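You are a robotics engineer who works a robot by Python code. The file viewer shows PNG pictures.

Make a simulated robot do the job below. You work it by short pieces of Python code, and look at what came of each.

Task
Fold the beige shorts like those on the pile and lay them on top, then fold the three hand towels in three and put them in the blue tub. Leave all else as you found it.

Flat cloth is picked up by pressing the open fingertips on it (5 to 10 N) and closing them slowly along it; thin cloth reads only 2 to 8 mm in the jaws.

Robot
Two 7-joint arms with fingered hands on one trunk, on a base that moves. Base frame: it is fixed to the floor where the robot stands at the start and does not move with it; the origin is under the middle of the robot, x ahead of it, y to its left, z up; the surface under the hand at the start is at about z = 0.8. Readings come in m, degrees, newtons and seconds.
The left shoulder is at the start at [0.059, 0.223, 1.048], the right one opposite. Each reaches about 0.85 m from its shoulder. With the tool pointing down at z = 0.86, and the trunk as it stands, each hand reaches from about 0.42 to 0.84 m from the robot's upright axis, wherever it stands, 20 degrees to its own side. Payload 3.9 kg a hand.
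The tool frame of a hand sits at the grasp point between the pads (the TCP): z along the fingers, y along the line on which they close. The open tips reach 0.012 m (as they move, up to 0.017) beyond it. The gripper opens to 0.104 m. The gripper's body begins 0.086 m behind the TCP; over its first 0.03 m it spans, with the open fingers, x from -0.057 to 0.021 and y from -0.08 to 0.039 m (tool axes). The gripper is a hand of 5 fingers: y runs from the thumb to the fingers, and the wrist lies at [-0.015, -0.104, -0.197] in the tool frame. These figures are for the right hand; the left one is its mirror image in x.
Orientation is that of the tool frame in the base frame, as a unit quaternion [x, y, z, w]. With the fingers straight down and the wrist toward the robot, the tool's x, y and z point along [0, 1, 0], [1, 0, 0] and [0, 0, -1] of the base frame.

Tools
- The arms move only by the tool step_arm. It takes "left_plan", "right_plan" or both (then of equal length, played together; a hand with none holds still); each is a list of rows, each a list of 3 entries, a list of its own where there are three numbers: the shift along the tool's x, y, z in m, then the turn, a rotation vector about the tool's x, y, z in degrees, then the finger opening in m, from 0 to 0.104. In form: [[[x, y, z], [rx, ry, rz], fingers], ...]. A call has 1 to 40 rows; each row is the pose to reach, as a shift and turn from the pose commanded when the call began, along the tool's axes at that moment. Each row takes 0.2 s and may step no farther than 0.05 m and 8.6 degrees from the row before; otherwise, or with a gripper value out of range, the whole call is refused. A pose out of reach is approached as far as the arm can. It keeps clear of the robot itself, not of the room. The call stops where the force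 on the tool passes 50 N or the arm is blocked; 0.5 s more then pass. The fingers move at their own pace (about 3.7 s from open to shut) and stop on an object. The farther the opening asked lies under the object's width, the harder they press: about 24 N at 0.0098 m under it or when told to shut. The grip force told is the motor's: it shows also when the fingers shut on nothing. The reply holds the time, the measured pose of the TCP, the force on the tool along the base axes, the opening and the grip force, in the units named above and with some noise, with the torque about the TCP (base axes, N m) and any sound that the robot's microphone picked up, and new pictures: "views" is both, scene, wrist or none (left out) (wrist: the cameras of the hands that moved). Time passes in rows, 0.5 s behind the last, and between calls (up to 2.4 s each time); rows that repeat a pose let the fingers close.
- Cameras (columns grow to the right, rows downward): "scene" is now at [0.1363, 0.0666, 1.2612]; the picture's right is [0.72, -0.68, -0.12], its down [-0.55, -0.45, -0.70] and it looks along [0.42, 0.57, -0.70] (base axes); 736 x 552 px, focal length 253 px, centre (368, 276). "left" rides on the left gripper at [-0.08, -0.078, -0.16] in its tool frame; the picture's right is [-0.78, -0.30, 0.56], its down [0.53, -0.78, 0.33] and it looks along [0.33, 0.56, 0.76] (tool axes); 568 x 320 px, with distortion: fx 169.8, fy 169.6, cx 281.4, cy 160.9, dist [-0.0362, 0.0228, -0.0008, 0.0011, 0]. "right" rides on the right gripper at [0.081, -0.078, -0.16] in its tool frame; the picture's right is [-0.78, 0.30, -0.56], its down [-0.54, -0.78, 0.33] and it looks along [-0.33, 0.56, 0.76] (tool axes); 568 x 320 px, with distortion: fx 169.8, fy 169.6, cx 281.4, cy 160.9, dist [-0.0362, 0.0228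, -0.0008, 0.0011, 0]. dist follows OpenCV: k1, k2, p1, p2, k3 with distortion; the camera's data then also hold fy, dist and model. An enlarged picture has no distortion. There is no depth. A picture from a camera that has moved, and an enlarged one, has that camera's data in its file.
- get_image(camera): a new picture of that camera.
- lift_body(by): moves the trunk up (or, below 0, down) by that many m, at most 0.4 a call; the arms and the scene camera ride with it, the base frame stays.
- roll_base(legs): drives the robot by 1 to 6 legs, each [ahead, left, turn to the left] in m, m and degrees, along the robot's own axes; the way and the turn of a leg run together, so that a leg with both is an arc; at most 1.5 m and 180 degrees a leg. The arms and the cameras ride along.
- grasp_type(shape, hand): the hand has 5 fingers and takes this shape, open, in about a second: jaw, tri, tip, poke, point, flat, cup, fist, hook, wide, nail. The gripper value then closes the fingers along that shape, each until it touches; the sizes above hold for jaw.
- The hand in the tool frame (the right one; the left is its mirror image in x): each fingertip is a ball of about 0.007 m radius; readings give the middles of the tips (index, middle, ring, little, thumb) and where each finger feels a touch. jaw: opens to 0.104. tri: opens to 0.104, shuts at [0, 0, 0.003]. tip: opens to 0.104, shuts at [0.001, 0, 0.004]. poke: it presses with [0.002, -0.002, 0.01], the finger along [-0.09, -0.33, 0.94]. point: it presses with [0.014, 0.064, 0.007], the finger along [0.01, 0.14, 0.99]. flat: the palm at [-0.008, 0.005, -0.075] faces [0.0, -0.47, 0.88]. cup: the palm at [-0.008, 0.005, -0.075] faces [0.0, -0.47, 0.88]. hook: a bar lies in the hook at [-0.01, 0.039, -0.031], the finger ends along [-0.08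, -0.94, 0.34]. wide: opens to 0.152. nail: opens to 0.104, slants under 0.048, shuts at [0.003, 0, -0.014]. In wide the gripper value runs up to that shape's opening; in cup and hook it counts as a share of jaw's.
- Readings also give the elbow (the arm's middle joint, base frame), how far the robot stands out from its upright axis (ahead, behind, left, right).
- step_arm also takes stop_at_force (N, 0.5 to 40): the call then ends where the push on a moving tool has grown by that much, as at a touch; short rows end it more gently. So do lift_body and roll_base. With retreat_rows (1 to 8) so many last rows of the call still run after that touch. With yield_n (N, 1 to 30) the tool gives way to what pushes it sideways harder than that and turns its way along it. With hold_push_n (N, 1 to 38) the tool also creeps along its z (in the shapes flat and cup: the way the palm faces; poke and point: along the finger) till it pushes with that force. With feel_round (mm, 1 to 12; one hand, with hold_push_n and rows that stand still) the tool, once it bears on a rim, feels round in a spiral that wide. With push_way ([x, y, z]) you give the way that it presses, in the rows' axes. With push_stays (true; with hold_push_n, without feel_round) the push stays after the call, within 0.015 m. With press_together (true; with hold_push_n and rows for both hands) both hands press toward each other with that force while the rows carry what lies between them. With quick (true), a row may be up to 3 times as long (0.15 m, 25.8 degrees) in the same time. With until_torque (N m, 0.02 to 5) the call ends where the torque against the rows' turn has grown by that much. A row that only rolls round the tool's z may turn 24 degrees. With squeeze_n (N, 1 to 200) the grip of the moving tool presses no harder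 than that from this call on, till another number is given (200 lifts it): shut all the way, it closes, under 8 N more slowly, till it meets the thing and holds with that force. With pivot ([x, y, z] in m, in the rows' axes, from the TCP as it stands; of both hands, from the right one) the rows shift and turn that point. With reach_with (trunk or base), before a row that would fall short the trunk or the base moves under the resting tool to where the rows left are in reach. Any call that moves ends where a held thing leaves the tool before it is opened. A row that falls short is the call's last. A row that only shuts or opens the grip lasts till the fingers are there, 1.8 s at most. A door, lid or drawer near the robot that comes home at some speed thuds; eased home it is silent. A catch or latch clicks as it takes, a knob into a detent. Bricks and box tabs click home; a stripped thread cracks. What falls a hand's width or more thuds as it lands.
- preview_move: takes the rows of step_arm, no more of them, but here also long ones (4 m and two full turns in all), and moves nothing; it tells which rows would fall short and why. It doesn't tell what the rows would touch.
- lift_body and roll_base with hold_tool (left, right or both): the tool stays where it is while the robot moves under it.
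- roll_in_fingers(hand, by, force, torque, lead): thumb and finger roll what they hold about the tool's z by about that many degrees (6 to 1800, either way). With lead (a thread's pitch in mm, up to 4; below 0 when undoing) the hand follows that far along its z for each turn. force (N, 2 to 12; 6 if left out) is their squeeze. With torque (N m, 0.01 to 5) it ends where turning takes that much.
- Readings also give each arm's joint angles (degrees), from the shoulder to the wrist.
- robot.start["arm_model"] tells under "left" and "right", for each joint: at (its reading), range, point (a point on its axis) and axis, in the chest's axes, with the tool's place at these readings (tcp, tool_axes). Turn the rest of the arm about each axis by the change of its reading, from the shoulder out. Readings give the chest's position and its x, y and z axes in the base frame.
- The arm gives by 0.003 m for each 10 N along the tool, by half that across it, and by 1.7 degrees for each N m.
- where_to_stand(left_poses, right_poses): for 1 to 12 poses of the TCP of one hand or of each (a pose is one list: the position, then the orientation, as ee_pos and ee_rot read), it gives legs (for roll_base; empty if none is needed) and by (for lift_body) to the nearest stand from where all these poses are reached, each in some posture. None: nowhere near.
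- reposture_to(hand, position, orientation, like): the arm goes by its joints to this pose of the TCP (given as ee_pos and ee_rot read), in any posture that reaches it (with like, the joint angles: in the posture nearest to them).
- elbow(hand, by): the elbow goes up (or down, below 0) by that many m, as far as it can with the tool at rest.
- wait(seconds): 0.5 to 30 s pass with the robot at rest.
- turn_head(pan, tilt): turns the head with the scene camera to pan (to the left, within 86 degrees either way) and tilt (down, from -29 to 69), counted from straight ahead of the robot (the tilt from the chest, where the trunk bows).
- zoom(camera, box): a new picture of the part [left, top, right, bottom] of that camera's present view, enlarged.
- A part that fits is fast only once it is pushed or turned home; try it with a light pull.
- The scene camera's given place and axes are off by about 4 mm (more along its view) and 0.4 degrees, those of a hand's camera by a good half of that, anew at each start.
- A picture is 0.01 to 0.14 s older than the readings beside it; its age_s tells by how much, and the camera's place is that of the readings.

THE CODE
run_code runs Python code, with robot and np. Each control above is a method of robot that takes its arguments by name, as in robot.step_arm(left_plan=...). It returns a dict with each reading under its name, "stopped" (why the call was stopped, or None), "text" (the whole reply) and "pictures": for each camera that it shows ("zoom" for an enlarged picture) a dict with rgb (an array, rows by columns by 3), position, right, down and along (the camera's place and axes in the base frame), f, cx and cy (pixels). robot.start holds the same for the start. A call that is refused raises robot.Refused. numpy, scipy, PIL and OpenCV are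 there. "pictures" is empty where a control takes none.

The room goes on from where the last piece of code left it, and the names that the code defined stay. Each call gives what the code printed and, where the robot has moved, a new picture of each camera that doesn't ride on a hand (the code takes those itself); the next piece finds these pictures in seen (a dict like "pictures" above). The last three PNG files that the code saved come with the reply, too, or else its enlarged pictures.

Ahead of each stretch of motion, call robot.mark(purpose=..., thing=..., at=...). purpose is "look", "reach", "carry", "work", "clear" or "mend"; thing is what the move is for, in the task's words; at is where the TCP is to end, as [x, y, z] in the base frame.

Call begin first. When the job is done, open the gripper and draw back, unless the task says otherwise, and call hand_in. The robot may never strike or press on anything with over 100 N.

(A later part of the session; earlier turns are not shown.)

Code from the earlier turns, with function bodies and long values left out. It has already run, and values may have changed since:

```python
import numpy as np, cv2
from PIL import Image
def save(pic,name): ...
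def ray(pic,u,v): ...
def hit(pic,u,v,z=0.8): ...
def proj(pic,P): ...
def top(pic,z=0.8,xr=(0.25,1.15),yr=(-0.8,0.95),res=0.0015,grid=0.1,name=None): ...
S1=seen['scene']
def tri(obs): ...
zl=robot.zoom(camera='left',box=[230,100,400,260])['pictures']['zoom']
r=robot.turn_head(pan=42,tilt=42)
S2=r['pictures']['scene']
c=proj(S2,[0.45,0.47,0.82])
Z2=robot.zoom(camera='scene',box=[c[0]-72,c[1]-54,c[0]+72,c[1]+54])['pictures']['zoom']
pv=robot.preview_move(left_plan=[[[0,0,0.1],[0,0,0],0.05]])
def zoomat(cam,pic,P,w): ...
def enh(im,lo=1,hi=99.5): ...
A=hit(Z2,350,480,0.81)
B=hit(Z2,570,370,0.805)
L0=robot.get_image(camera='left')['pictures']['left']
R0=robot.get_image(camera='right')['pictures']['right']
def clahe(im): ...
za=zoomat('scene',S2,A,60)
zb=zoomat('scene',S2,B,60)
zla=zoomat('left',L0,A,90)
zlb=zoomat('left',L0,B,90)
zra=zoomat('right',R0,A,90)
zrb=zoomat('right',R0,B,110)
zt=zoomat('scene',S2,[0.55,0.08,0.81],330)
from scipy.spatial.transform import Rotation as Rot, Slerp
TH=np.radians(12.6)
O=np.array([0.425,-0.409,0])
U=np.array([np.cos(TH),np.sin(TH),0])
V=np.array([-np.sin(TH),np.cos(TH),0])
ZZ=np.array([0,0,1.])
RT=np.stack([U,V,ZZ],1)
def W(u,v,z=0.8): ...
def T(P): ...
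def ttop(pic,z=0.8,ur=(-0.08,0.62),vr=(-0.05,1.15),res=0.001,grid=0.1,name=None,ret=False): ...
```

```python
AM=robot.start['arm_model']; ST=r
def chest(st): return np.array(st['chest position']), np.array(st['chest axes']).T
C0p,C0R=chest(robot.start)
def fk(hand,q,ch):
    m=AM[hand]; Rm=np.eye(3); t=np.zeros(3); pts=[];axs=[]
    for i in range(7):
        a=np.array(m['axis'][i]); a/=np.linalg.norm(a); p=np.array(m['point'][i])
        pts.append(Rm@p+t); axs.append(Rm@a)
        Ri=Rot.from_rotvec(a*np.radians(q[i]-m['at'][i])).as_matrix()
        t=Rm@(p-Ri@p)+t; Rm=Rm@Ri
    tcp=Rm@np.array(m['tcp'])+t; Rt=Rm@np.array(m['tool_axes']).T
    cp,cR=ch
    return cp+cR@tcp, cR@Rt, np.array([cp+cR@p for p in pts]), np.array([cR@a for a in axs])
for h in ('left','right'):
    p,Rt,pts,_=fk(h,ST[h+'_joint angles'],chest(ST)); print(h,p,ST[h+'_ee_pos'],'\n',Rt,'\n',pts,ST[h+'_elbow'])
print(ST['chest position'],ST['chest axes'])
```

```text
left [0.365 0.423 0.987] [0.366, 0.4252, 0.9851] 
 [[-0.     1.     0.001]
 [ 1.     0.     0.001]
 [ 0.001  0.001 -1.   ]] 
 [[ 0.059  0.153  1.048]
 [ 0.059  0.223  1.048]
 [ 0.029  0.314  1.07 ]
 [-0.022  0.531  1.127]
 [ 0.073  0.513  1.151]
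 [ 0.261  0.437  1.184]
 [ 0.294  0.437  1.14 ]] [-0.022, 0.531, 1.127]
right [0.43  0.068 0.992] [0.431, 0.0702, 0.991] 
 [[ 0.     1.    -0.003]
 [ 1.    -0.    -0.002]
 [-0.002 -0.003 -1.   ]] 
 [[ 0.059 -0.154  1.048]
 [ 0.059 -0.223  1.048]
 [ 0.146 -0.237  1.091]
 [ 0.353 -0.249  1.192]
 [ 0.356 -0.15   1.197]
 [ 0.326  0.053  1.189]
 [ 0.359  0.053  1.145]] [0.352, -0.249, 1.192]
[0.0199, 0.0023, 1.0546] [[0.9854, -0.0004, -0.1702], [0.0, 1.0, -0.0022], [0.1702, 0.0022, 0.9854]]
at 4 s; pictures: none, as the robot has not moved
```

```python
from scipy.optimize import least_squares
def Rtool(yaw=0,pitch=0,roll=0):
    # yaw about vertical from table u; pitch: fingers swing forward; roll about the tool's y (closing line)
    R0_=np.stack([V,U,-ZZ],1)
    return Rot.from_rotvec(ZZ*np.radians(yaw)).as_matrix()@Rot.from_rotvec(-V*np.radians(pitch)).as_matrix()@R0_@Rot.from_rotvec([0,np.radians(roll),0]).as_matrix()
def jac(hand,q,ch):
    p,Rt,pts,ax=fk(hand,q,ch)
    J=np.vstack([np.cross(ax,p-pts).T,ax.T]); return p,Rt,pts,ax,J
def ik_step(hand,q,ch,P,Rg,iters=30,null=None):
    q=np.array(q,float); lo,hi=np.array(AM[hand]['range']).T
    for _ in range(iters):
        p,Rt,pts,ax,J=jac(hand,q,ch)
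        e=np.r_[P-p,0.25*Rot.from_matrix(Rg@Rt.T).as_rotvec()]; Jw=J.copy(); Jw[3:]*=0.25
        free=np.ones(7,bool)
        for k in range(3):
            Jf=Jw*free; dq=Jf.T@np.linalg.solve(Jf@Jf.T+1e-4*np.eye(6),e)
            bad=((q+np.degrees(dq)>hi-2)&(dq>0))|((q+np.degrees(dq)<lo+2)&(dq<0))
            if not (bad&free).any(): break
            free&=~bad
        n=np.abs(dq).max()
        if n>0.2: dq*=0.2/n
        q=np.clip(q+np.degrees(dq),lo+1,hi-1)
        if np.linalg.norm(e)<3e-4: break
    p,Rt,pts,ax=fk(hand,q,ch)
    return q,np.linalg.norm(np.r_[P-p,0.25*Rot.from_matrix(Rg@Rt.T).as_rotvec()])
def swivel(hand,q0,ch,P,Rg,n=60):
    out=[]; lo,hi=np.array(AM[hand]['range']).T
    for sg in (1,-1):
        q=np.array(q0,float); prev=None; seq=[]
        for i in range(n):
            p,Rt,pts,ax,J=jac(hand,q,ch); nv=np.linalg.svd(J)[2][-1]
            if prev is None: nv=nv*sg*np.sign(nv[np.argmax(np.abs(nv))])
            elif nv@prev<0: nv=-nv
            prev=nv; q2=q+nv*6
            if (q2>hi-2).any() or (q2<lo+2).any(): break
            q,e=ik_step(hand,q2,ch,P,Rg,5)
            if e>2e-3: break
            seq.append(q.copy())
        out=out+seq if sg==1 else seq[::-1]+[np.array(q0,float)]+out
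    return out
for h in ('left','right'):
    ch=chest(ST); q0=ST[h+'_joint angles']; p,Rt,_,_=fk(h,q0,ch)
    print(h)
    for q in swivel(h,q0,ch,p,Rt)[::3]: print(np.round(q),T(fk(h,q,ch)[2][3]))
for uv in [(330,350),(292,405)]: print(T(hit(S2,*uv,z=0)))
for uv in [(390,348),(490,490)]: print(T(hit(S1,*uv,z=0)))
print(T([0,0,0]))
def quat(R): return [float(x) for x in Rot.from_matrix(R).as_quat()]
def pose(P,R): return [float(x) for x in P]+quat(R)
print(robot.where_to_stand(left_poses=[pose(W(0.1,0.8,0.8),Rtool(0))],right_poses=[pose(W(0.2,0.72,0.8),Rtool(0))])['text'])
```

```text
left
[ 31. 145. -31. 126. 135. -28.  -1.] [-0.253  0.907  1.299]
[ 35. 139. -30. 126. 124. -34.   9.] [-0.257  0.935  1.271]
[ 42. 131. -29. 126. 114. -42.  16.] [-0.256  0.965  1.233]
[ 50. 122. -29. 126. 106. -52.  21.] [-0.249  0.993  1.187]
[ 60. 114. -33. 126. 100. -62.  23.] [-0.236  1.011  1.141]
[ 72. 108. -40. 126.  96. -70.  25.] [-0.221  1.02   1.103]
[ 86. 104. -49. 126.  93. -76.  25.] [-0.209  1.023  1.077]
[ 99. 102. -60. 126.  92. -80.  25.] [-0.199  1.024  1.059]
[112. 101. -72. 126.  90. -83.  25.] [-0.191  1.024  1.045]
[126. 100. -83. 126.  89. -86.  25.] [-0.184  1.023  1.033]
[139. 100. -95. 126.  88. -88.  25.] [-0.177  1.021  1.023]
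[ 153.  101. -107.  126.   87.  -91.   25.] [-0.169  1.019  1.011]
[ 166.  102. -118.  126.   86.  -94.   25.] [-0.16   1.016  0.999]
right
[ 167.   -6. -127.  106.  -64.   47.  -88.] [-0.171  0.278  1.342]
[ 159.   -1. -120.  106.  -74.   56.  -84.] [-0.141  0.244  1.325]
[ 151.    3. -112.  106.  -82.   66.  -82.] [-0.109  0.214  1.298]
[ 141.    6. -103.  106.  -89.   76.  -81.] [-0.079  0.191  1.263]
[132.   8. -94. 106. -96.  87. -81.] [-0.052  0.176  1.222]
[ 123.    8.  -85.  107. -103.   97.  -83.] [-0.029  0.171  1.177]
[ 113.    6.  -76.  107. -110.  106.  -86.] [-0.011  0.176  1.13 ]
[ 0.161  1.102 -0.   ]
[-0.147  1.111  0.   ]
[ 0.167 -0.013  0.   ]
[-0.502 -0.014  0.   ]
[-0.326  0.492  0.   ]
legs: [[0.0, 0.075, 0.0], [0.0, 0.0, 15.0]]
by: 0.0
at 4 s; pictures: scene
```

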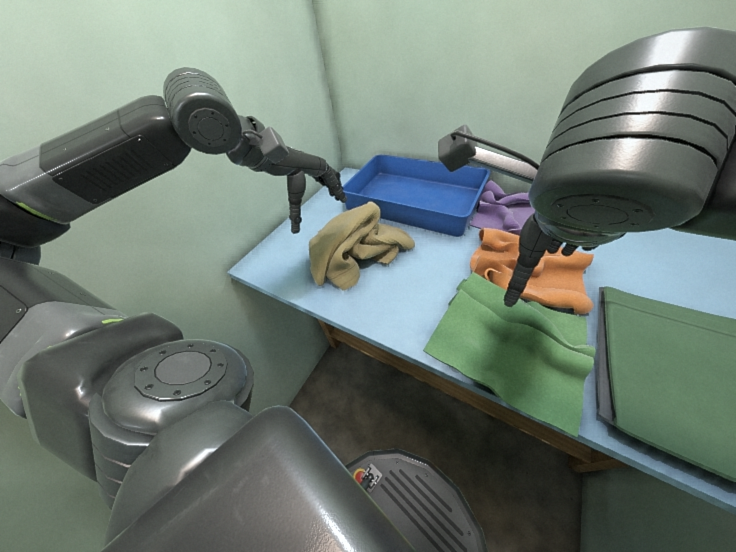

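```python
rng=np.random.default_rng(0)
def mkchest(u,v,head=0,z=1.0546,bow=9.8,dx=0.02):
    Rz=Rot.from_rotvec(ZZ*(TH+np.radians(head))).as_matrix()
    return W(u,v,z)+Rz@np.array([dx,0,0]), Rz@Rot.from_rotvec([0,np.radians(bow),0]).as_matrix()
def allsol(hand,ch,P,Rg,n=12):
    lo,hi=np.array(AM[hand]['range']).T; sols=[]
    for k in range(n):
        q0=rng.uniform(lo*0.8,hi*0.8); q0[1]=rng.uniform(0,80); q0[0]=rng.uniform(-30,100)
        q,e=ik_step(hand,q0,ch,P,Rg,60)
        if e<1e-3 and not any(np.abs(q-s).max()<12 for s in sols): sols+=swivel(hand,q,ch,P,Rg)
    return sols
def best(hand,ch,P,Rg,marg=8):
    lo,hi=np.array(AM[hand]['range']).T
    s=[q for q in allsol(hand,ch,P,Rg) if (q>lo+marg).all() and (q<hi-marg).all() and q[1]<90 and q[1]>0 and q[0]<110]
    if not s: return None
    q=min(s,key=lambda q:q[1]); return np.round(q),T(fk(hand,q,ch)[2][3])
for zc,bow in [(1.26,0),(1.16,4)]:
    ch=mkchest(-0.33,0.55,0,zc,bow,0.0); print('chest',zc)
    for (u,v,yaw) in [(0.03,0.75,0),(0.1,0.8,0),(0.1,0.8,-30),(0.1,0.8,30),(0.1,0.8,60),(0.3,0.8,0),(0.3,0.6,-30),(0.3,0.4,-30),(0.1,0.5,-45),(0.1,0.6,-90),(0.45,0.8,0)]:
        print((u,v,yaw),best('left',ch,W(u,v,0.8),Rtool(yaw)))
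```

```text
chest 1.26
(0.03, 0.75, 0) (array([-18.,   0.,  -1., 122.,  -1., -67.,   2.]), array([-0.373,  0.773,  0.943]))
(0.1, 0.8, 0) (array([ -5.,   1.,   8., 111.,   6., -69.,  -7.]), array([-0.298,  0.778,  0.933]))
(0.1, 0.8, -30) (array([  1.,   0.,  17., 105.,  27., -80., -46.]), array([-0.266,  0.778,  0.934]))
(0.1, 0.8, 30) (array([ -4.,   0.,  -2., 110., -19., -74.,  32.]), array([-0.294,  0.773,  0.933]))
(0.1, 0.8, 60) (array([  2.,   0., -10., 103., -34., -91.,  65.]), array([-0.257,  0.77 ,  0.935]))
(0.3, 0.8, 0) (array([ 31.,   0.,   9.,  64.,   1., -58.,  -9.]), array([-0.105,  0.775,  0.991]))
(0.3, 0.6, -30) (array([ 40.,   1., -28.,  53.,  25., -53., -11.]), array([-0.067,  0.769,  1.021]))
(0.3, 0.4, -30) None
(0.1, 0.5, -45) (array([ 14.,   2., -38.,  94.,  14., -66.,  -6.]), array([-0.196,  0.773,  0.947]))
(0.1, 0.6, -90) (array([ 17.,   1., -13.,  86.,  40., -92., -72.]), array([-0.177,  0.771,  0.953]))
(0.45, 0.8, 0) None
chest 1.16
(0.03, 0.75, 0) None
(0.1, 0.8, 0) (array([  6.,   3.,   7., 124.,   7., -90.,  -4.]), array([-0.258,  0.79 ,  0.832]))
(0.1, 0.8, -30) (array([ 11.,   3.,  16., 118.,  27., -97., -36.]), array([-0.23 ,  0.794,  0.837]))
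(0.1, 0.8, 30) (array([  7.,   1.,  -2., 123., -18., -94.,  26.]), array([-0.252,  0.774,  0.832]))
(0.1, 0.8, 60) None
(0.3, 0.8, 0) (array([ 38.,   2.,   5.,  78.,   3., -76.,  -5.]), array([-0.09 ,  0.787,  0.899]))
(0.3, 0.6, -30) (array([ 45.,   0., -21.,  69.,  21., -71.,  -9.]), array([-0.06 ,  0.765,  0.925]))
(0.3, 0.4, -30) None
(0.1, 0.5, -45) (array([ 26.,   2., -39., 106.,  17., -84.,   1.]), array([-0.156,  0.773,  0.859]))
(0.1, 0.6, -90) (array([  26.,    0.,  -12.,   99., -137.,  106.,  119.]), array([-0.149,  0.767,  0.862]))
(0.45, 0.8, 0) None
at 4 s; pictures: none, as the robot has not moved
```

```python
def show(st,hands=('left','right')):
    for h in hands:
        print(h,'tcp',T(st[h+'_ee_pos']),'F',st[h+'_contact_force'],'open',st[h+'_opening'],'grip',st[h+'_gripper_force'],'q',st[h+'_joint angles'],'elb',T(st[h+'_elbow']))
    b=st['robot x, y, heading']
    print('t',st['clock'],'stopped',st['stopped'],'base',T([b[0],b[1],0])[:2],round(b[2]-12.6,1),'chest',T(st['chest position']),'bow',round(np.degrees(np.arcsin(-st['chest axes'][0][2])),1),'travel',st['trunk travel left (down, up)'],'out',st['stands out'])
    known=('clock','left_','right_','trunk travel','robot x','stands out','chest','head pan')
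    for ln in st['text'].split('\n'):
        if not ln.startswith(known): print('  >',ln)
robot.mark(purpose='reach',thing='beige shorts',at=[float(x) for x in W(0.1,0.8,0.8)])
ST=robot.roll_base(legs=[[0.0,-0.055,0]]); show(ST)
ST=robot.lift_body(by=0.2); show(ST)
```

```text
left tcp [0.112 0.773 0.985] F [0.1, 0.0, -0.4] open 0.1038 grip 0.0 q [63.8, 111.8, -34.6, 125.5, 98.6, -65.2, 24.0] elb [-0.243  0.961  1.127]
right tcp [0.098 0.413 0.991] F [-0.1, 0.0, 0.3] open 0.1038 grip 0.0 q [125.7, 7.9, -88.3, 106.4, -100.3, 93.3, -82.0] elb [-0.047  0.118  1.192]
t 5.2 stopped None base [-0.338  0.437] -12.8 chest [-0.318  0.436  1.055] bow 9.8 travel [-0.173, 0.218] out [0.51, 0.42, 0.61, 0.3]
left tcp [0.112 0.773 1.184] F [-0.2, -0.4, -0.1] open 0.1038 grip 0.0 q [43.8, 100.3, -24.3, 119.4, 90.7, -70.0, 26.7] elb [-0.229  0.973  1.308]
right tcp [0.098 0.412 1.19 ] F [0.2, 0.2, 0.1] open 0.1038 grip 0.1 q [113.8, 8.1, -91.4, 99.1, -103.4, 89.1, -88.8] elb [-0.09   0.127  1.39 ]
t 8.2 stopped None base [-0.338  0.438] -12.8 chest [-0.365  0.447  1.259] bow 0.1 travel [-0.373, 0.018] out [0.51, 0.32, 0.62, 0.3]
at 8 s; pictures: scene
```

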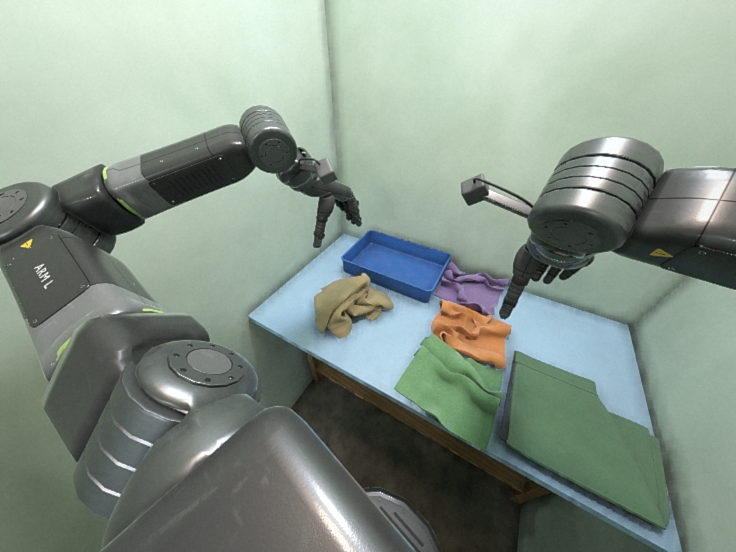

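```python
S3=seen['scene']; print({k:v for k,v in S3.items() if k!='rgb'})
def tiles(pic,pts,w=150): return [zoomat('scene',pic,W(*p),w) for p in pts]
REF=tiles(S3,[(0.15,0.95),(0.45,0.8),(0.15,0.75),(0.45,0.45),(0.1,0.45),(0.3,0.45),(0.4,0.12),(0.1,0.12),(0.2,0.2)],170)
ttop([S3]+REF,z=0.79,name='a.png')
zt3=zoomat('scene',S3,W(0.3,0.45),190); save(zt3,'b.png')
zs3=zoomat('scene',S3,W(0.2,0.82),110); save(zs3,'c.png')
```

```text
{'position': array([0.054, 0.004, 1.476]), 'right': array([ 0.669, -0.743,  0.   ]), 'down': array([-0.5 , -0.45, -0.74]), 'along': array([ 0.55 ,  0.495, -0.673]), 'f': 253.2, 'cx': 368.0, 'cy': 276.0, 'age_s': 0.034}
at 8 s; pictures: a.png, b.png, c.png
```

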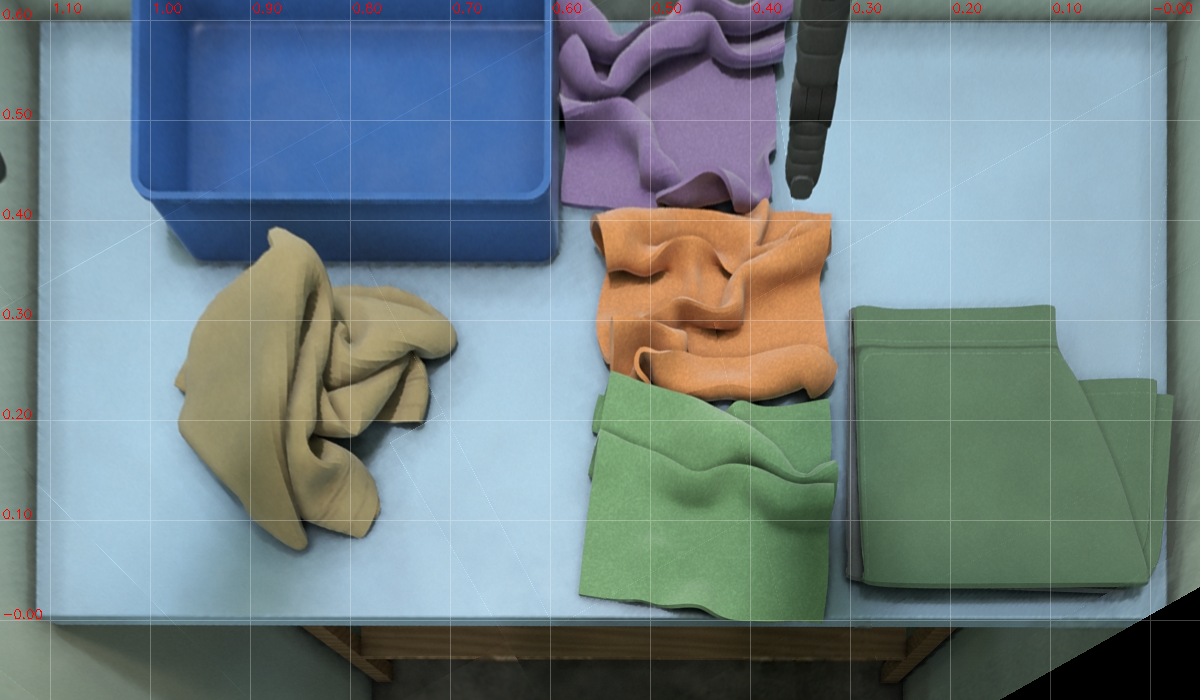

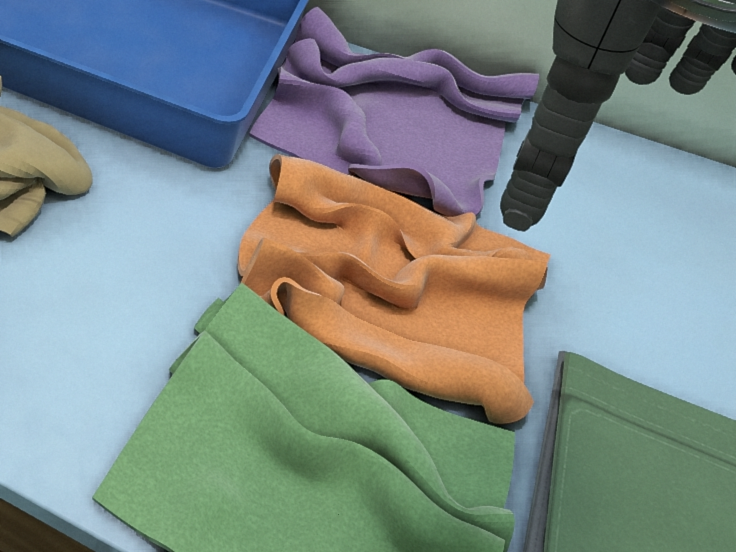

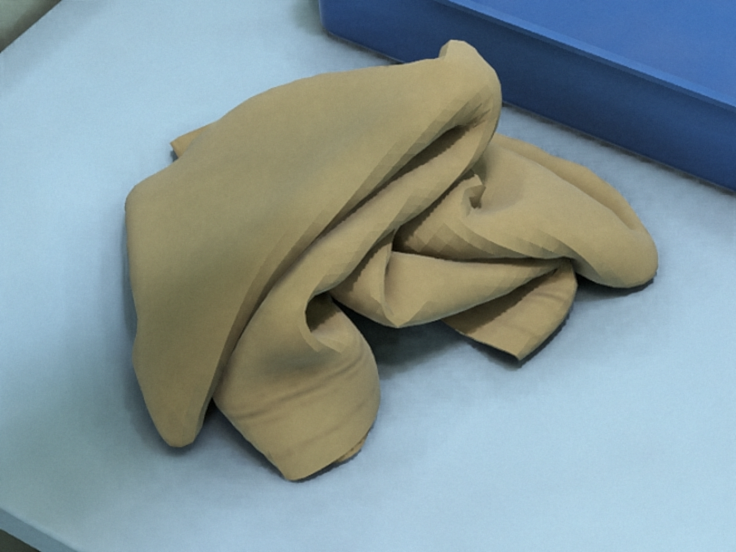

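```python
def tt(obs):
    P,e=tri(obs); return T(P),[float(np.round(np.linalg.norm(x),1)) for x in e]
print('A corner',tt([(za,338,417),(zla,335,212),(zs3,290,479)]))
print('A groove left',tt([(za,195,277),(zla,210,265),(zs3,237,431)]))
print('A cone tip',tt([(za,432,92),(zla,183,98),(zs3,338,352)]))
print('B corner',tt([(zb,1102-736,362),(zlb,880-568,172),(zrb,838-568,521-320),(zs3,521,360)]))
print('B groove',tt([(zb,1215-736,210),(zlb,815-568,85),(zrb,948-568,420-320),(zs3,560,303)]))
print('fold above B',tt([(zb,788-736,285),(zlb,800-568,312),(zs3,397,327)]))
print('fold apex',tt([(zb,1210-736,102),(zlb,756-568,76),(zrb,915-568,350-320),(zs3,568,260)]))
print('top',tt([(Z2,482,85),(zs3,454,41)]))
print('green corner',tt([(zt,163,417),(zt3,94,496)]))
print('pile corner',tt([(zt,570,275),(zt3,564,352)]))
print('tub rim',tt([(zt,258,119),(zt3,240,122)]))
print('tub foot',tt([(zt,247,163),(zt3,223,169)]))
```

```text
A corner (array([0.087, 0.795, 0.783]), [7.5, 1.9, 2.9])
A groove left (array([0.095, 0.832, 0.793]), [20.8, 5.0, 11.4])
A cone tip (array([0.134, 0.798, 0.824]), [16.7, 20.8, 7.4])
B corner (array([0.2  , 0.73 , 0.791]), [9.7, 10.5, 13.8, 6.5])
B groove (array([0.24 , 0.724, 0.8  ]), [5.8, 8.7, 13.9, 11.4])
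fold above B (array([0.17 , 0.782, 0.819]), [8.8, 10.4, 6.4])
fold apex (array([0.256, 0.734, 0.812]), [7.1, 1.6, 18.8, 8.3])
top (array([0.294, 0.82 , 0.891]), [2.4, 2.2])
green corner (array([0.013, 0.567, 0.822]), [0.7, 0.7])
pile corner (array([0.276, 0.309, 0.831]), [1.2, 1.2])
tub rim (array([0.362, 0.592, 0.855]), [1.5, 1.9])
tub foot (array([0.354, 0.594, 0.8  ]), [0.1, 0.1])
at 8 s; pictures: none, as the robot has not moved
```

```python
ZT=0.79
def basepose(st):
    b=st['robot x, y, heading']; return np.array([b[0],b[1],0]),np.radians(b[2])
def Rz(a): return Rot.from_rotvec([0,0,a]).as_matrix()
def moved_chest(st,u,v,head):
    bp,bh=basepose(st); cp,cR=chest(st); D=Rz(TH+np.radians(head)-bh)
    return W(u,v,0)+D@(cp-bp), D@cR
def bestq(hand,ch,P,Rg,j2=15):
    q0=np.array([20,j2,0,90,0,-70 if hand=='left' else 70,0.])
    q,e=ik_step(hand,q0,ch,P,Rg,80)
    if e>1e-3: return None
    s=swivel(hand,q,ch,P,Rg); return min(s,key=lambda q:abs(q[1]-j2)+0.05*abs(q[4]))
STAND=(-0.32,0.61,10)
ch1=moved_chest(ST,*STAND); ch=chest(ST)
goal={'left':(W(0.03,0.90,1.0),Rtool(10)),'right':(W(0.15,0.69,0.99),Rtool(20))}
QG={}
for h in goal:
    q=bestq(h,ch1,*goal[h],j2=12); QG[h]=q; print(h,np.round(q),T(fk(h,q,ch1)[2][3]))
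    q0=np.array(ST[h+'_joint angles'])
    for s in np.linspace(0,1,7):
        p,Rt,pts,_=fk(h,q0+(q-q0)*s,ch); print('  ',T(p),'elb',T(pts[3]),'wr',T(pts[5]))
for h,u,v,z,yaw,pit in [('right',0.21,0.735,0.8,20,0),('left',0.1,0.8,0.8,20,0),('right',0.42,0.635,1.3,30,60),('left',0.42,0.965,1.3,-10,60),('right',0.02,0.635,0.8,30,0),('left',0.02,0.965,0.8,-10,0),('left',0.02,0.635,0.8,-30,0)]:
    q=bestq(h,ch1,W(u,v,z),Rtool(yaw,pit)); print(h,(u,v,z),None if q is None else (np.round(q),T(fk(h,q,ch1)[2][3])))
```

```text
Traceback (most recent call last):
  File "code15", line 19, in <module>
    q=bestq(h,ch1,*goal[h],j2=12); QG[h]=q; print(h,np.round(q),T(fk(h,q,ch1)[2][3]))
                                                    ~~~~~~~~^^^
TypeError: loop of ufunc does not support argument 0 of type NoneType which has no callable rint method
at 8 s; pictures: none, as the robot has not moved
```

```python
goal={'left':(W(0.10,0.92,1.0),Rtool(10,25)),'right':(W(0.16,0.69,0.97),Rtool(20,10))}
QG={}
for h in goal:
    q=bestq(h,ch1,*goal[h],j2=12); QG[h]=q; print(h,np.round(q),T(fk(h,q,ch1)[2][3]))
    q0=np.array(ST[h+'_joint angles'])
    for s in np.linspace(0,1,7):
        p,Rt,pts,_=fk(h,q0+(q-q0)*s,ch); print('  ',T(p),'elb',T(pts[3]),'wr',T(pts[5]))
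for h,u,v,z,yaw,pit in [('right',0.21,0.735,0.8,20,0),('left',0.1,0.8,0.8,20,0),('right',0.42,0.635,1.3,30,60),('left',0.42,0.965,1.3,-10,60),('right',0.02,0.635,0.8,30,0),('left',0.02,0.965,0.8,-10,0),('left',0.02,0.635,0.8,-30,0)]:
    q=bestq(h,ch1,W(u,v,z),Rtool(yaw,pit)); print(h,(u,v,z),None if q is None else (np.round(q),T(fk(h,q,ch1)[2][3])))
```

```text
left [  5.  10.  -1. 129.   5. -72.   8.] [-0.31   0.899  0.94 ]
   [0.111 0.771 1.186] elb [-0.23   0.974  1.308] wr [0.013 0.809 1.383]
   [0.146 0.719 1.14 ] elb [-0.173  0.964  1.244] wr [0.04  0.767 1.331]
   [0.169 0.664 1.103] elb [-0.138  0.936  1.17 ] wr [0.05  0.727 1.282]
   [0.182 0.614 1.075] elb [-0.127  0.893  1.095] wr [0.049 0.691 1.237]
   [0.186 0.578 1.052] elb [-0.138  0.837  1.026] wr [0.038 0.66  1.198]
   [0.183 0.56  1.03 ] elb [-0.171  0.772  0.973] wr [0.021 0.635 1.164]
   [0.169 0.561 1.   ] elb [-0.217  0.7    0.94 ] wr [-0.001  0.615  1.135]
right [ 38.  13. -50. 108.   6. -87.  45.] [-0.055  0.373  1.012]
   [0.097 0.41  1.192] elb [-0.089  0.127  1.39 ] wr [-0.007  0.419  1.389]
   [0.022 0.56  1.188] elb [-0.07   0.118  1.324] wr [0.    0.411 1.354]
   [0.003 0.622 1.295] elb [-0.065  0.112  1.255] wr [0.007 0.399 1.319]
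   [0.085 0.573 1.373] elb [-0.075  0.109  1.186] wr [0.011 0.383 1.281]
   [0.195 0.467 1.318] elb [-0.099  0.109  1.12 ] wr [0.013 0.364 1.24 ]
   [0.226 0.373 1.149] elb [-0.137  0.111  1.062] wr [0.009 0.341 1.195]
   [0.136 0.325 0.97 ] elb [-0.185  0.116  1.012] wr [-0.002  0.317  1.146]
right (0.21, 0.735, 0.8) (array([ 57.,   8., -87.,  66.,  26., -55.,  66.]), array([0.006, 0.417, 1.083]))
left (0.1, 0.8, 0.8) (array([ 15.,  15., -38., 100.,  -7., -77.,  50.]), array([-0.268,  0.92 ,  0.954]))
right (0.42, 0.635, 1.3) (array([ 64.,  16., -28.,  76.,  25., -32.,  13.]), array([0.033, 0.365, 1.135]))
left (0.42, 0.965, 1.3) (array([ 71.,  15., -12.,  52.,  62., -30., -36.]), array([-0.062,  0.964,  1.171]))
right (0.02, 0.635, 0.8) (array([  1.,  14., -41., 114.,  -4., -71.,  26.]), array([-0.237,  0.329,  0.939]))
left (0.02, 0.965, 0.8) (array([ -4.,  15.,   9., 106.,  31., -70., -26.]), array([-0.367,  0.916,  0.942]))
left (0.02, 0.635, 0.8) (array([ 14.,  14., -53., 106.,   9., -67.,  17.]), array([-0.274,  0.912,  0.95 ]))
at 8 s; pictures: none, as the robot has not moved
```

```python
def pathinfo(h,qs,ch,n=9,verbose=True):
    for a,b in zip(qs[:-1],qs[1:]):
        a=np.array(a,float);b=np.array(b,float)
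        Ps=[fk(h,a+(b-a)*s,ch) for s in np.linspace(0,1,n)]
        p0,p1=Ps[0][0],Ps[-1][0]; d=(p1-p0)/np.linalg.norm(p1-p0)
        dev=max(np.linalg.norm((P[0]-p0)-d*np.clip((P[0]-p0)@d,0,np.linalg.norm(p1-p0))) for P in Ps)
        print('leg dev',round(dev,3))
        if verbose:
            for P in Ps: print('  ',T(P[0]),'elb',T(P[2][3]),'wr',T(P[2][5]))
qr=np.array(ST['right_joint angles'])
pathinfo('right',[qr,[40,13,-40,80,-45,0,-15],QG['right']],ch)
pathinfo('right',[qr,[60,12,-45,75,-60,20,-30],QG['right']],ch,verbose=False)
pathinfo('right',[qr,[25,13,-20,100,0,-70,10]],ch)
```

```text
leg dev 0.173
   [0.097 0.41  1.192] elb [-0.089  0.127  1.39 ] wr [-0.007  0.419  1.389]
   [0.079 0.481 1.175] elb [-0.074  0.12   1.343] wr [0.014 0.408 1.376]
   [0.067 0.538 1.19 ] elb [-0.066  0.115  1.293] wr [0.036 0.392 1.357]
   [0.076 0.568 1.226] elb [-0.066  0.11   1.243] wr [0.059 0.372 1.332]
   [0.109 0.566 1.266] elb [-0.074  0.108  1.193] wr [0.081 0.347 1.298]
   [0.165 0.529 1.287] elb [-0.089  0.107  1.145] wr [0.098 0.318 1.255]
   [0.229 0.462 1.275] elb [-0.112  0.107  1.1  ] wr [0.109 0.287 1.204]
   [0.284 0.373 1.219] elb [-0.141  0.108  1.058] wr [0.11  0.254 1.145]
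   [0.313 0.277 1.122] elb [-0.176  0.111  1.022] wr [0.1   0.222 1.08 ]
leg dev 0.029
   [0.313 0.277 1.122] elb [-0.176  0.111  1.022] wr [0.1   0.222 1.08 ]
   [0.31  0.267 1.117] elb [-0.177  0.112  1.021] wr [0.091 0.236 1.089]
   [0.303 0.263 1.104] elb [-0.178  0.112  1.02 ] wr [0.08  0.249 1.098]
   [0.291 0.264 1.085] elb [-0.179  0.113  1.018] wr [0.069 0.262 1.107]
   [0.273 0.27  1.062] elb [-0.181  0.114  1.017] wr [0.056 0.275 1.115]
   [0.249 0.282 1.036] elb [-0.182  0.114  1.016] wr [0.043 0.287 1.123]
   [0.218 0.296 1.012] elb [-0.183  0.115  1.015] wr [0.029 0.298 1.131]
   [0.18  0.311 0.989] elb [-0.184  0.115  1.014] wr [0.014 0.308 1.139]
   [0.136 0.325 0.97 ] elb [-0.185  0.116  1.012] wr [-0.002  0.317  1.146]
leg dev 0.165
leg dev 0.08
leg dev 0.262
   [0.097 0.41  1.192] elb [-0.089  0.127  1.39 ] wr [-0.007  0.419  1.389]
   [0.043 0.529 1.19 ] elb [-0.072  0.12   1.333] wr [0.001 0.411 1.375]
   [0.009 0.598 1.268] elb [-0.065  0.114  1.274] wr [0.013 0.394 1.359]
   [0.034 0.59  1.373] elb [-0.069  0.11   1.213] wr [0.028 0.369 1.338]
   [0.116 0.507 1.433] elb [-0.085  0.108  1.155] wr [0.043 0.337 1.308]
   [0.213 0.383 1.402] elb [-0.111  0.109  1.1  ] wr [0.054 0.299 1.269]
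   [0.273 0.26  1.28 ] elb [-0.146  0.111  1.051] wr [0.058 0.257 1.221]
   [0.263 0.173 1.107] elb [-0.191  0.114  1.009] wr [0.05  0.214 1.164]
   [0.178 0.136 0.94 ] elb [-0.242  0.12   0.976] wr [0.029 0.17  1.103]
at 8 s; pictures: none, as the robot has not moved
```

```python
def repost(h,q):
    global ST
    p,Rt,_,_=fk(h,q,chest(ST)); U_,_,Vt=np.linalg.svd(Rt)
    ST=robot.reposture_to(hand=h,position=[float(x) for x in p],orientation=quat(U_@Vt),like=[float(x) for x in q]); show(ST,(h,))
robot.mark(purpose='reach',thing='beige shorts',at=[float(x) for x in W(0.21,0.735,0.8)])
repost('right',[45,12,-42,78,-50,15,-20])
repost('right',QG['right'])
```

```text
Traceback (most recent call last):
  File "code18", line 7, in <module>
    repost('right',[45,12,-42,78,-50,15,-20])
    ~~~~~~^^^^^^^^^^^^^^^^^^^^^^^^^^^^^^^^^^^
  File "code18", line 5, in repost
    ST=robot.reposture_to(hand=h,position=[float(x) for x in p],orientation=quat(U_@Vt),like=[float(x) for x in q]); show(ST,(h,))
Refused: it found no way there; nothing moved
at 8 s; pictures: scene
```

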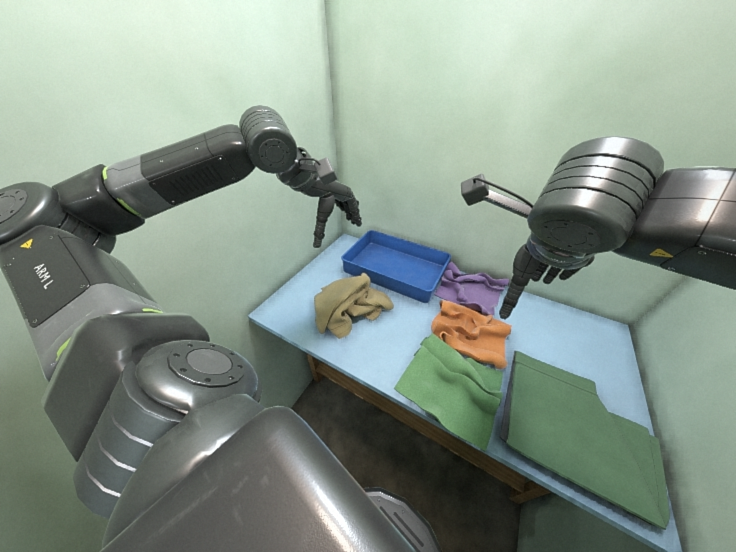

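```python
def legdev(h,a,b,ch,n=15):
    a=np.array(a,float);b=np.array(b,float); ss=np.linspace(0,1,n)
    Ps=[fk(h,a+(b-a)*s,ch) for s in ss]; P=np.array([x[0] for x in Ps])
    return max(np.linalg.norm(P[i]-(P[0]+(P[-1]-P[0])*s)) for i,s in enumerate(ss)), np.linalg.norm(np.diff(P,axis=0),axis=1).sum(), min(T(x[2][3])[1] for x in Ps), P[:,2].min()-min(P[0,2],P[-1,2])
print(legdev('right',qr,[45,12,-42,78,-50,15,-20],ch))
from scipy.optimize import minimize
def cost(M):
    a=legdev('right',qr,M,ch,9); b=legdev('right',M,QG['right'],ch,9)
    return a[1]+b[1]+8*max(0,a[0]-0.11)+8*max(0,b[0]-0.11)+10*max(0,0.105-min(a[2],b[2]))+0.02*max(0,20-abs(M[5]))
res=minimize(cost,[75,10,-60,85,-50,22,-30],method='Nelder-Mead',options=dict(maxfev=500))
M=np.round(res.x); print(M,legdev('right',qr,M,ch),legdev('right',M,QG['right'],ch))
pathinfo('right',[qr,M,QG['right']],ch,n=6)
```

```text
(np.float64(0.22113663423579538), np.float64(0.5481081881685643), np.float64(0.10879935175389595), np.float64(0.0))
[  87.    9. -111.   57.   -3.   46.  -18.] (np.float64(0.09492946257058595), np.float64(0.3002700586942877), np.float64(0.11528076228894288), np.float64(0.0)) (np.float64(0.10934635262063053), np.float64(0.2724301227172052), np.float64(0.11321685057793658), np.float64(0.0))
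leg dev 0.087
   [0.097 0.41  1.192] elb [-0.089  0.127  1.39 ] wr [-0.007  0.419  1.389]
   [0.08  0.44  1.135] elb [-0.078  0.124  1.36 ] wr [0.05  0.398 1.353]
   [0.081 0.474 1.108] elb [-0.071  0.121  1.33 ] wr [0.099 0.371 1.306]
   [0.113 0.496 1.096] elb [-0.066  0.118  1.298] wr [0.138 0.338 1.253]
   [0.172 0.492 1.08 ] elb [-0.064  0.116  1.266] wr [0.166 0.301 1.195]
   [0.241 0.456 1.046] elb [-0.065  0.115  1.235] wr [0.182 0.26  1.136]
leg dev 0.041
   [0.241 0.456 1.046] elb [-0.065  0.115  1.235] wr [0.182 0.26  1.136]
   [0.255 0.494 1.04 ] elb [-0.074  0.114  1.183] wr [0.14  0.313 1.103]
   [0.258 0.49  1.036] elb [-0.091  0.113  1.135] wr [0.098 0.348 1.098]
   [0.245 0.452 1.023] elb [-0.116  0.113  1.089] wr [0.061 0.359 1.11 ]
   [0.205 0.393 0.999] elb [-0.147  0.114  1.048] wr [0.029 0.348 1.129]
   [0.136 0.325 0.97 ] elb [-0.185  0.116  1.012] wr [-0.002  0.317  1.146]
at 8 s; pictures: none, as the robot has not moved
```

```python
repost('right',M)
repost('right',QG['right'])
print(legdev('left',ST['left_joint angles'],QG['left'],chest(ST)))
```

```text
right tcp [0.241 0.456 1.046] F [0.4, 0.2, -0.1] open 0.1038 grip 0.1 q [86.1, 9.6, -108.8, 57.3, -6.2, 46.2, -16.4] elb [-0.067  0.111  1.231]
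t 11.6 stopped None base [-0.338  0.438] -12.8 chest [-0.365  0.446  1.26 ] bow 0.1 travel [-0.373, 0.018] out [0.62, 0.32, 0.62, 0.33]
right tcp [0.135 0.325 0.972] F [0.0, -0.1, 0.2] open 0.1038 grip 0.0 q [37.3, 12.2, -48.6, 108.5, 5.5, -87.6, 43.2] elb [-0.187  0.12   1.009]
t 15.6 stopped None base [-0.338  0.438] -12.8 chest [-0.366  0.446  1.258] bow 0.1 travel [-0.373, 0.018] out [0.56, 0.32, 0.62, 0.34]
(np.float64(0.06742749649871162), np.float64(0.3116479825479571), np.float64(0.7000914671662414), np.float64(0.0))
at 16 s; pictures: scene
```

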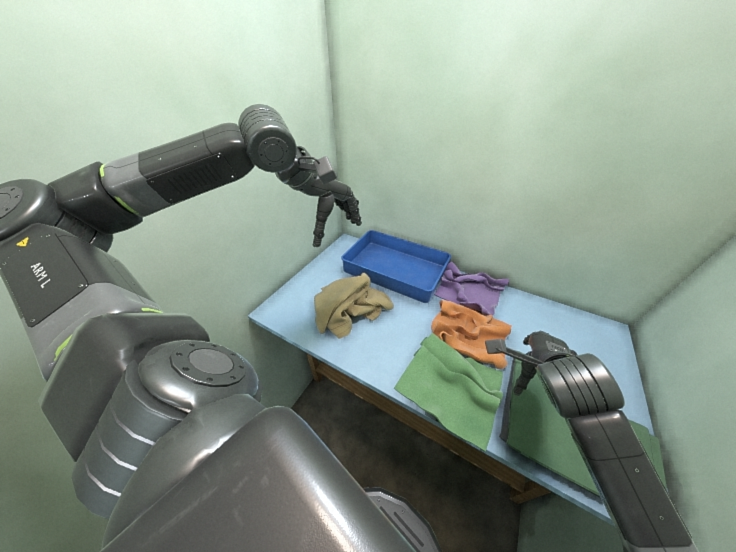

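```python
repost('left',QG['left'])
def leg_to(u,v,head,st=None):
    st=st or ST; bp,bh=basepose(st); d=(Rz(-bh)@(W(u,v,0)-bp))[:2]; th=TH+np.radians(head)-bh
    if abs(th)>1e-3:
        Vm=np.array([[np.sin(th),-(1-np.cos(th))],[1-np.cos(th),np.sin(th)]])/th; d=np.linalg.solve(Vm,d)
    return [float(d[0]),float(d[1]),float(np.degrees(th))]
if ST['left_joint angles'][1]<25:
    lg=leg_to(*STAND); print(lg)
    ST=robot.roll_base(legs=[lg]); show(ST)
    ST=robot.turn_head(pan=5,tilt=52)
```

```text
left tcp [0.169 0.561 1.   ] F [-0.2, 0.1, -0.3] open 0.1038 grip 0.1 q [12.3, 40.9, -22.3, 129.6, 6.3, -68.9, 43.0] elb [-0.163  0.841  1.016]
t 18.7 stopped None base [-0.338  0.438] -12.8 chest [-0.365  0.445  1.258] bow 0.1 travel [-0.373, 0.018] out [0.56, 0.32, 0.51, 0.34]
at 19 s; pictures: scene
```

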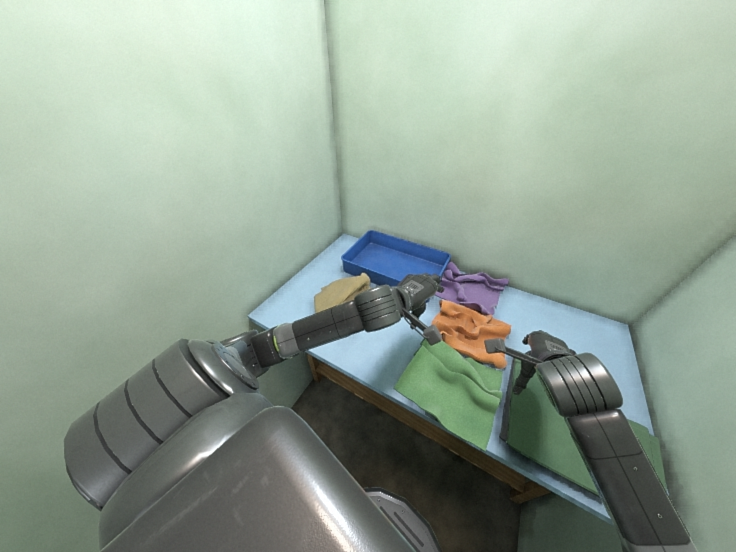

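```python
ST=robot.elbow(hand='left',by=-0.07); show(ST,('left',))
```

```text
left tcp [0.169 0.56  1.   ] F [-0.3, 0.2, -0.2] open 0.1038 grip 0.0 q [5.8, 17.0, -5.0, 129.6, 5.6, -71.8, 15.1] elb [-0.209  0.734  0.949]
t 20.1 stopped None base [-0.338  0.438] -12.8 chest [-0.365  0.445  1.258] bow 0.1 travel [-0.373, 0.018] out [0.56, 0.32, 0.38, 0.34]
at 20 s; pictures: scene
```

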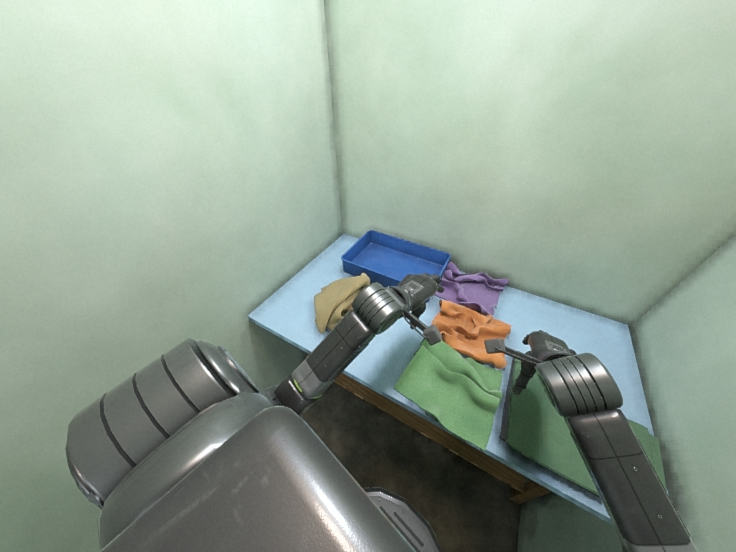

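```python
STAND=(-0.32,0.595,10)
lg=leg_to(*STAND); print(lg)
ST=robot.roll_base(legs=[lg]); show(ST)
ST=robot.turn_head(pan=0,tilt=50)
```

```text
[0.014229308055567153, 0.15887092299626274, 22.8]
left tcp [0.098 0.908 1.   ] F [-0.4, -0.2, 0.0] open 0.1038 grip 0.1 q [5.8, 17.1, -5.0, 129.6, 5.6, -71.7, 15.2] elb [-0.317  0.92   0.949]
right tcp [0.16  0.678 0.971] F [0.0, -0.2, -0.1] open 0.1038 grip 0.1 q [37.3, 12.1, -48.7, 108.2, 5.4, -87.6, 43.2] elb [-0.058  0.363  1.009]
t 22.2 stopped None base [-0.321  0.597] 10.3 chest [-0.349  0.593  1.258] bow 0.1 travel [-0.373, 0.019] out [0.56, 0.32, 0.38, 0.34]
at 24 s; pictures: scene
```

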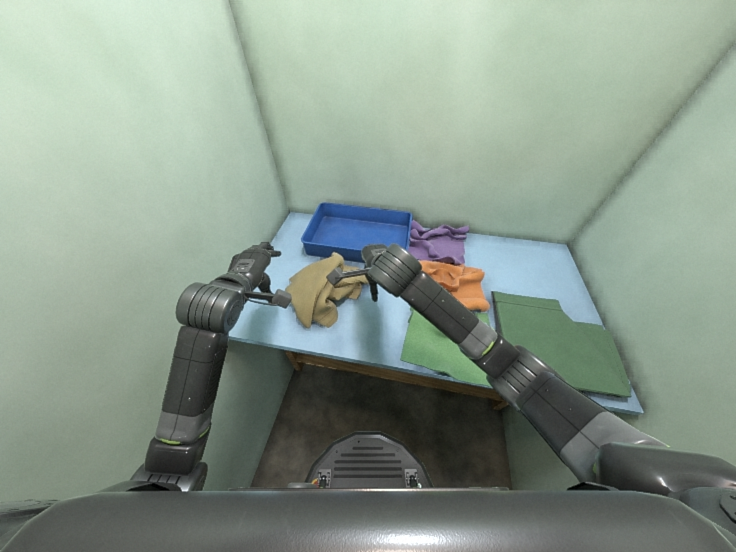

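```python
S4=seen['scene']
L1=robot.get_image(camera='left')['pictures']['left']; R1=robot.get_image(camera='right')['pictures']['right']
Image.fromarray(np.hstack([L1['rgb'],R1['rgb']])).save('a.png')
zA_l=zoomat('left',L1,W(0.11,0.8,0.8),110); zB_l=zoomat('left',L1,W(0.22,0.74,0.8),110)
zA_r=zoomat('right',R1,W(0.11,0.8,0.8),110); zB_r=zoomat('right',R1,W(0.22,0.74,0.8),110)
Image.fromarray(np.vstack([np.hstack([zA_l['rgb'],zB_l['rgb']]),np.hstack([zA_r['rgb'],zB_r['rgb']])])).save('b.png')
zs4=zoomat('scene',S4,W(0.17,0.8,0.8),110); save(zs4,'c.png')
```

```text
at 24 s; pictures: a.png, b.png, c.png
```

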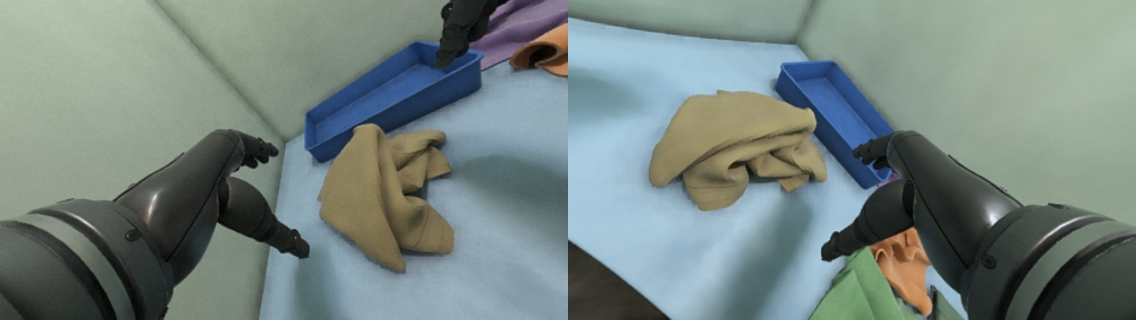

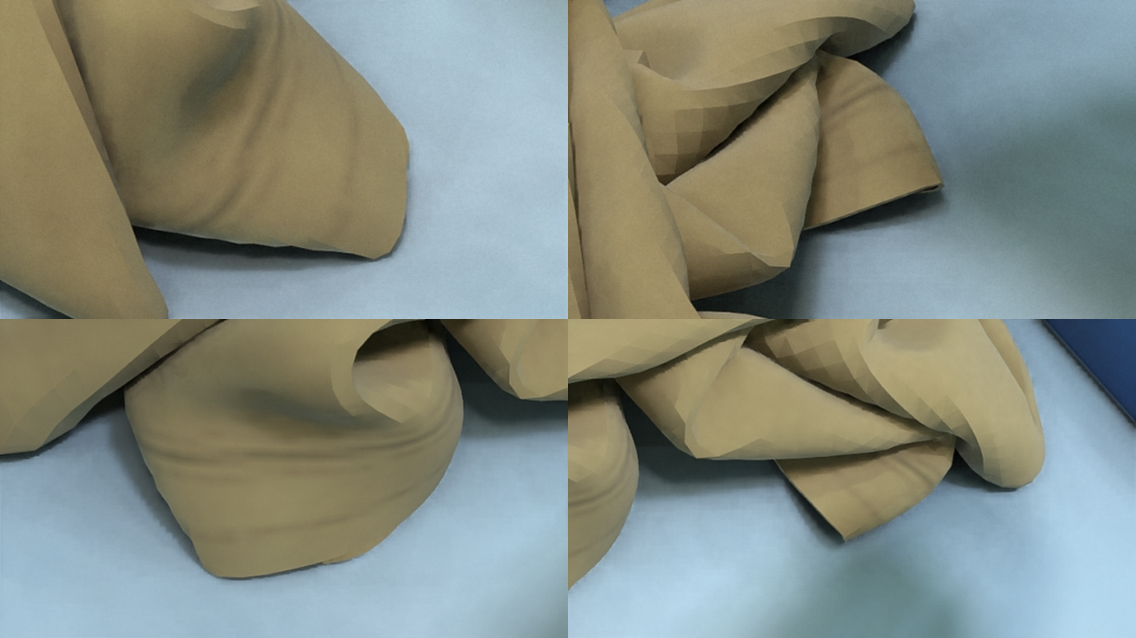

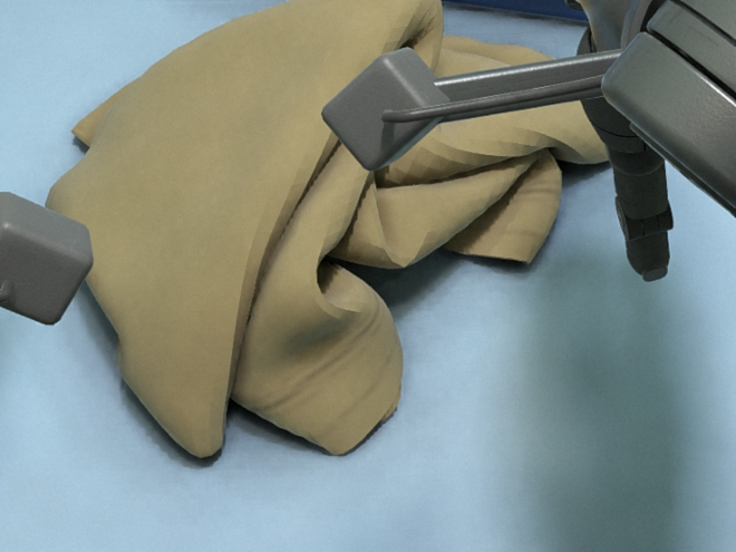

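```python
print('B corner',tt([(zB_l,941-568,186),(zB_r,845-568,541-320),(zs4,530,263)]))
print('B apex',tt([(zB_l,818-568,52),(zB_r,950-568,438-320),(zs4,548,150)]))
print('fold tip',tt([(zB_l,790-568,265),(zB_r,693-568,455-320),(zs4,403,267)]))
print('A corner',tt([(zA_l,380,258),(zA_r,218,577-320),(zs4,338,455)]))
print('A groove left',tt([(zA_l,195,232),(zA_r,155,462-320),(zs4,280,424)]))
print('A edge right',tt([(zA_l,405,135),(zA_r,362,555-320),(zs4,397,403)]))
ttop([zs4,zB_r,zA_r],z=0.797,ur=(0.04,0.32),vr=(0.66,0.9),res=0.0004,grid=0.02,name='a.png')
ttop([zs4,zB_l,zA_l],z=0.797,ur=(0.04,0.32),vr=(0.66,0.9),res=0.0004,grid=0.02,name='b.png')
```

```text
B corner (array([0.2  , 0.726, 0.795]), [12.8, 7.8, 9.9])
B apex (array([0.255, 0.73 , 0.814]), [12.8, 6.7, 9.9])
fold tip (array([0.165, 0.778, 0.828]), [12.9, 4.5, 10.1])
A corner (array([0.088, 0.792, 0.779]), [11.7, 8.8, 3.7])
A groove left (array([0.1  , 0.829, 0.777]), [23.6, 16.6, 9.1])
A edge right (array([0.116, 0.772, 0.785]), [8.9, 6.0, 3.3])
at 24 s; pictures: a.png, b.png
```

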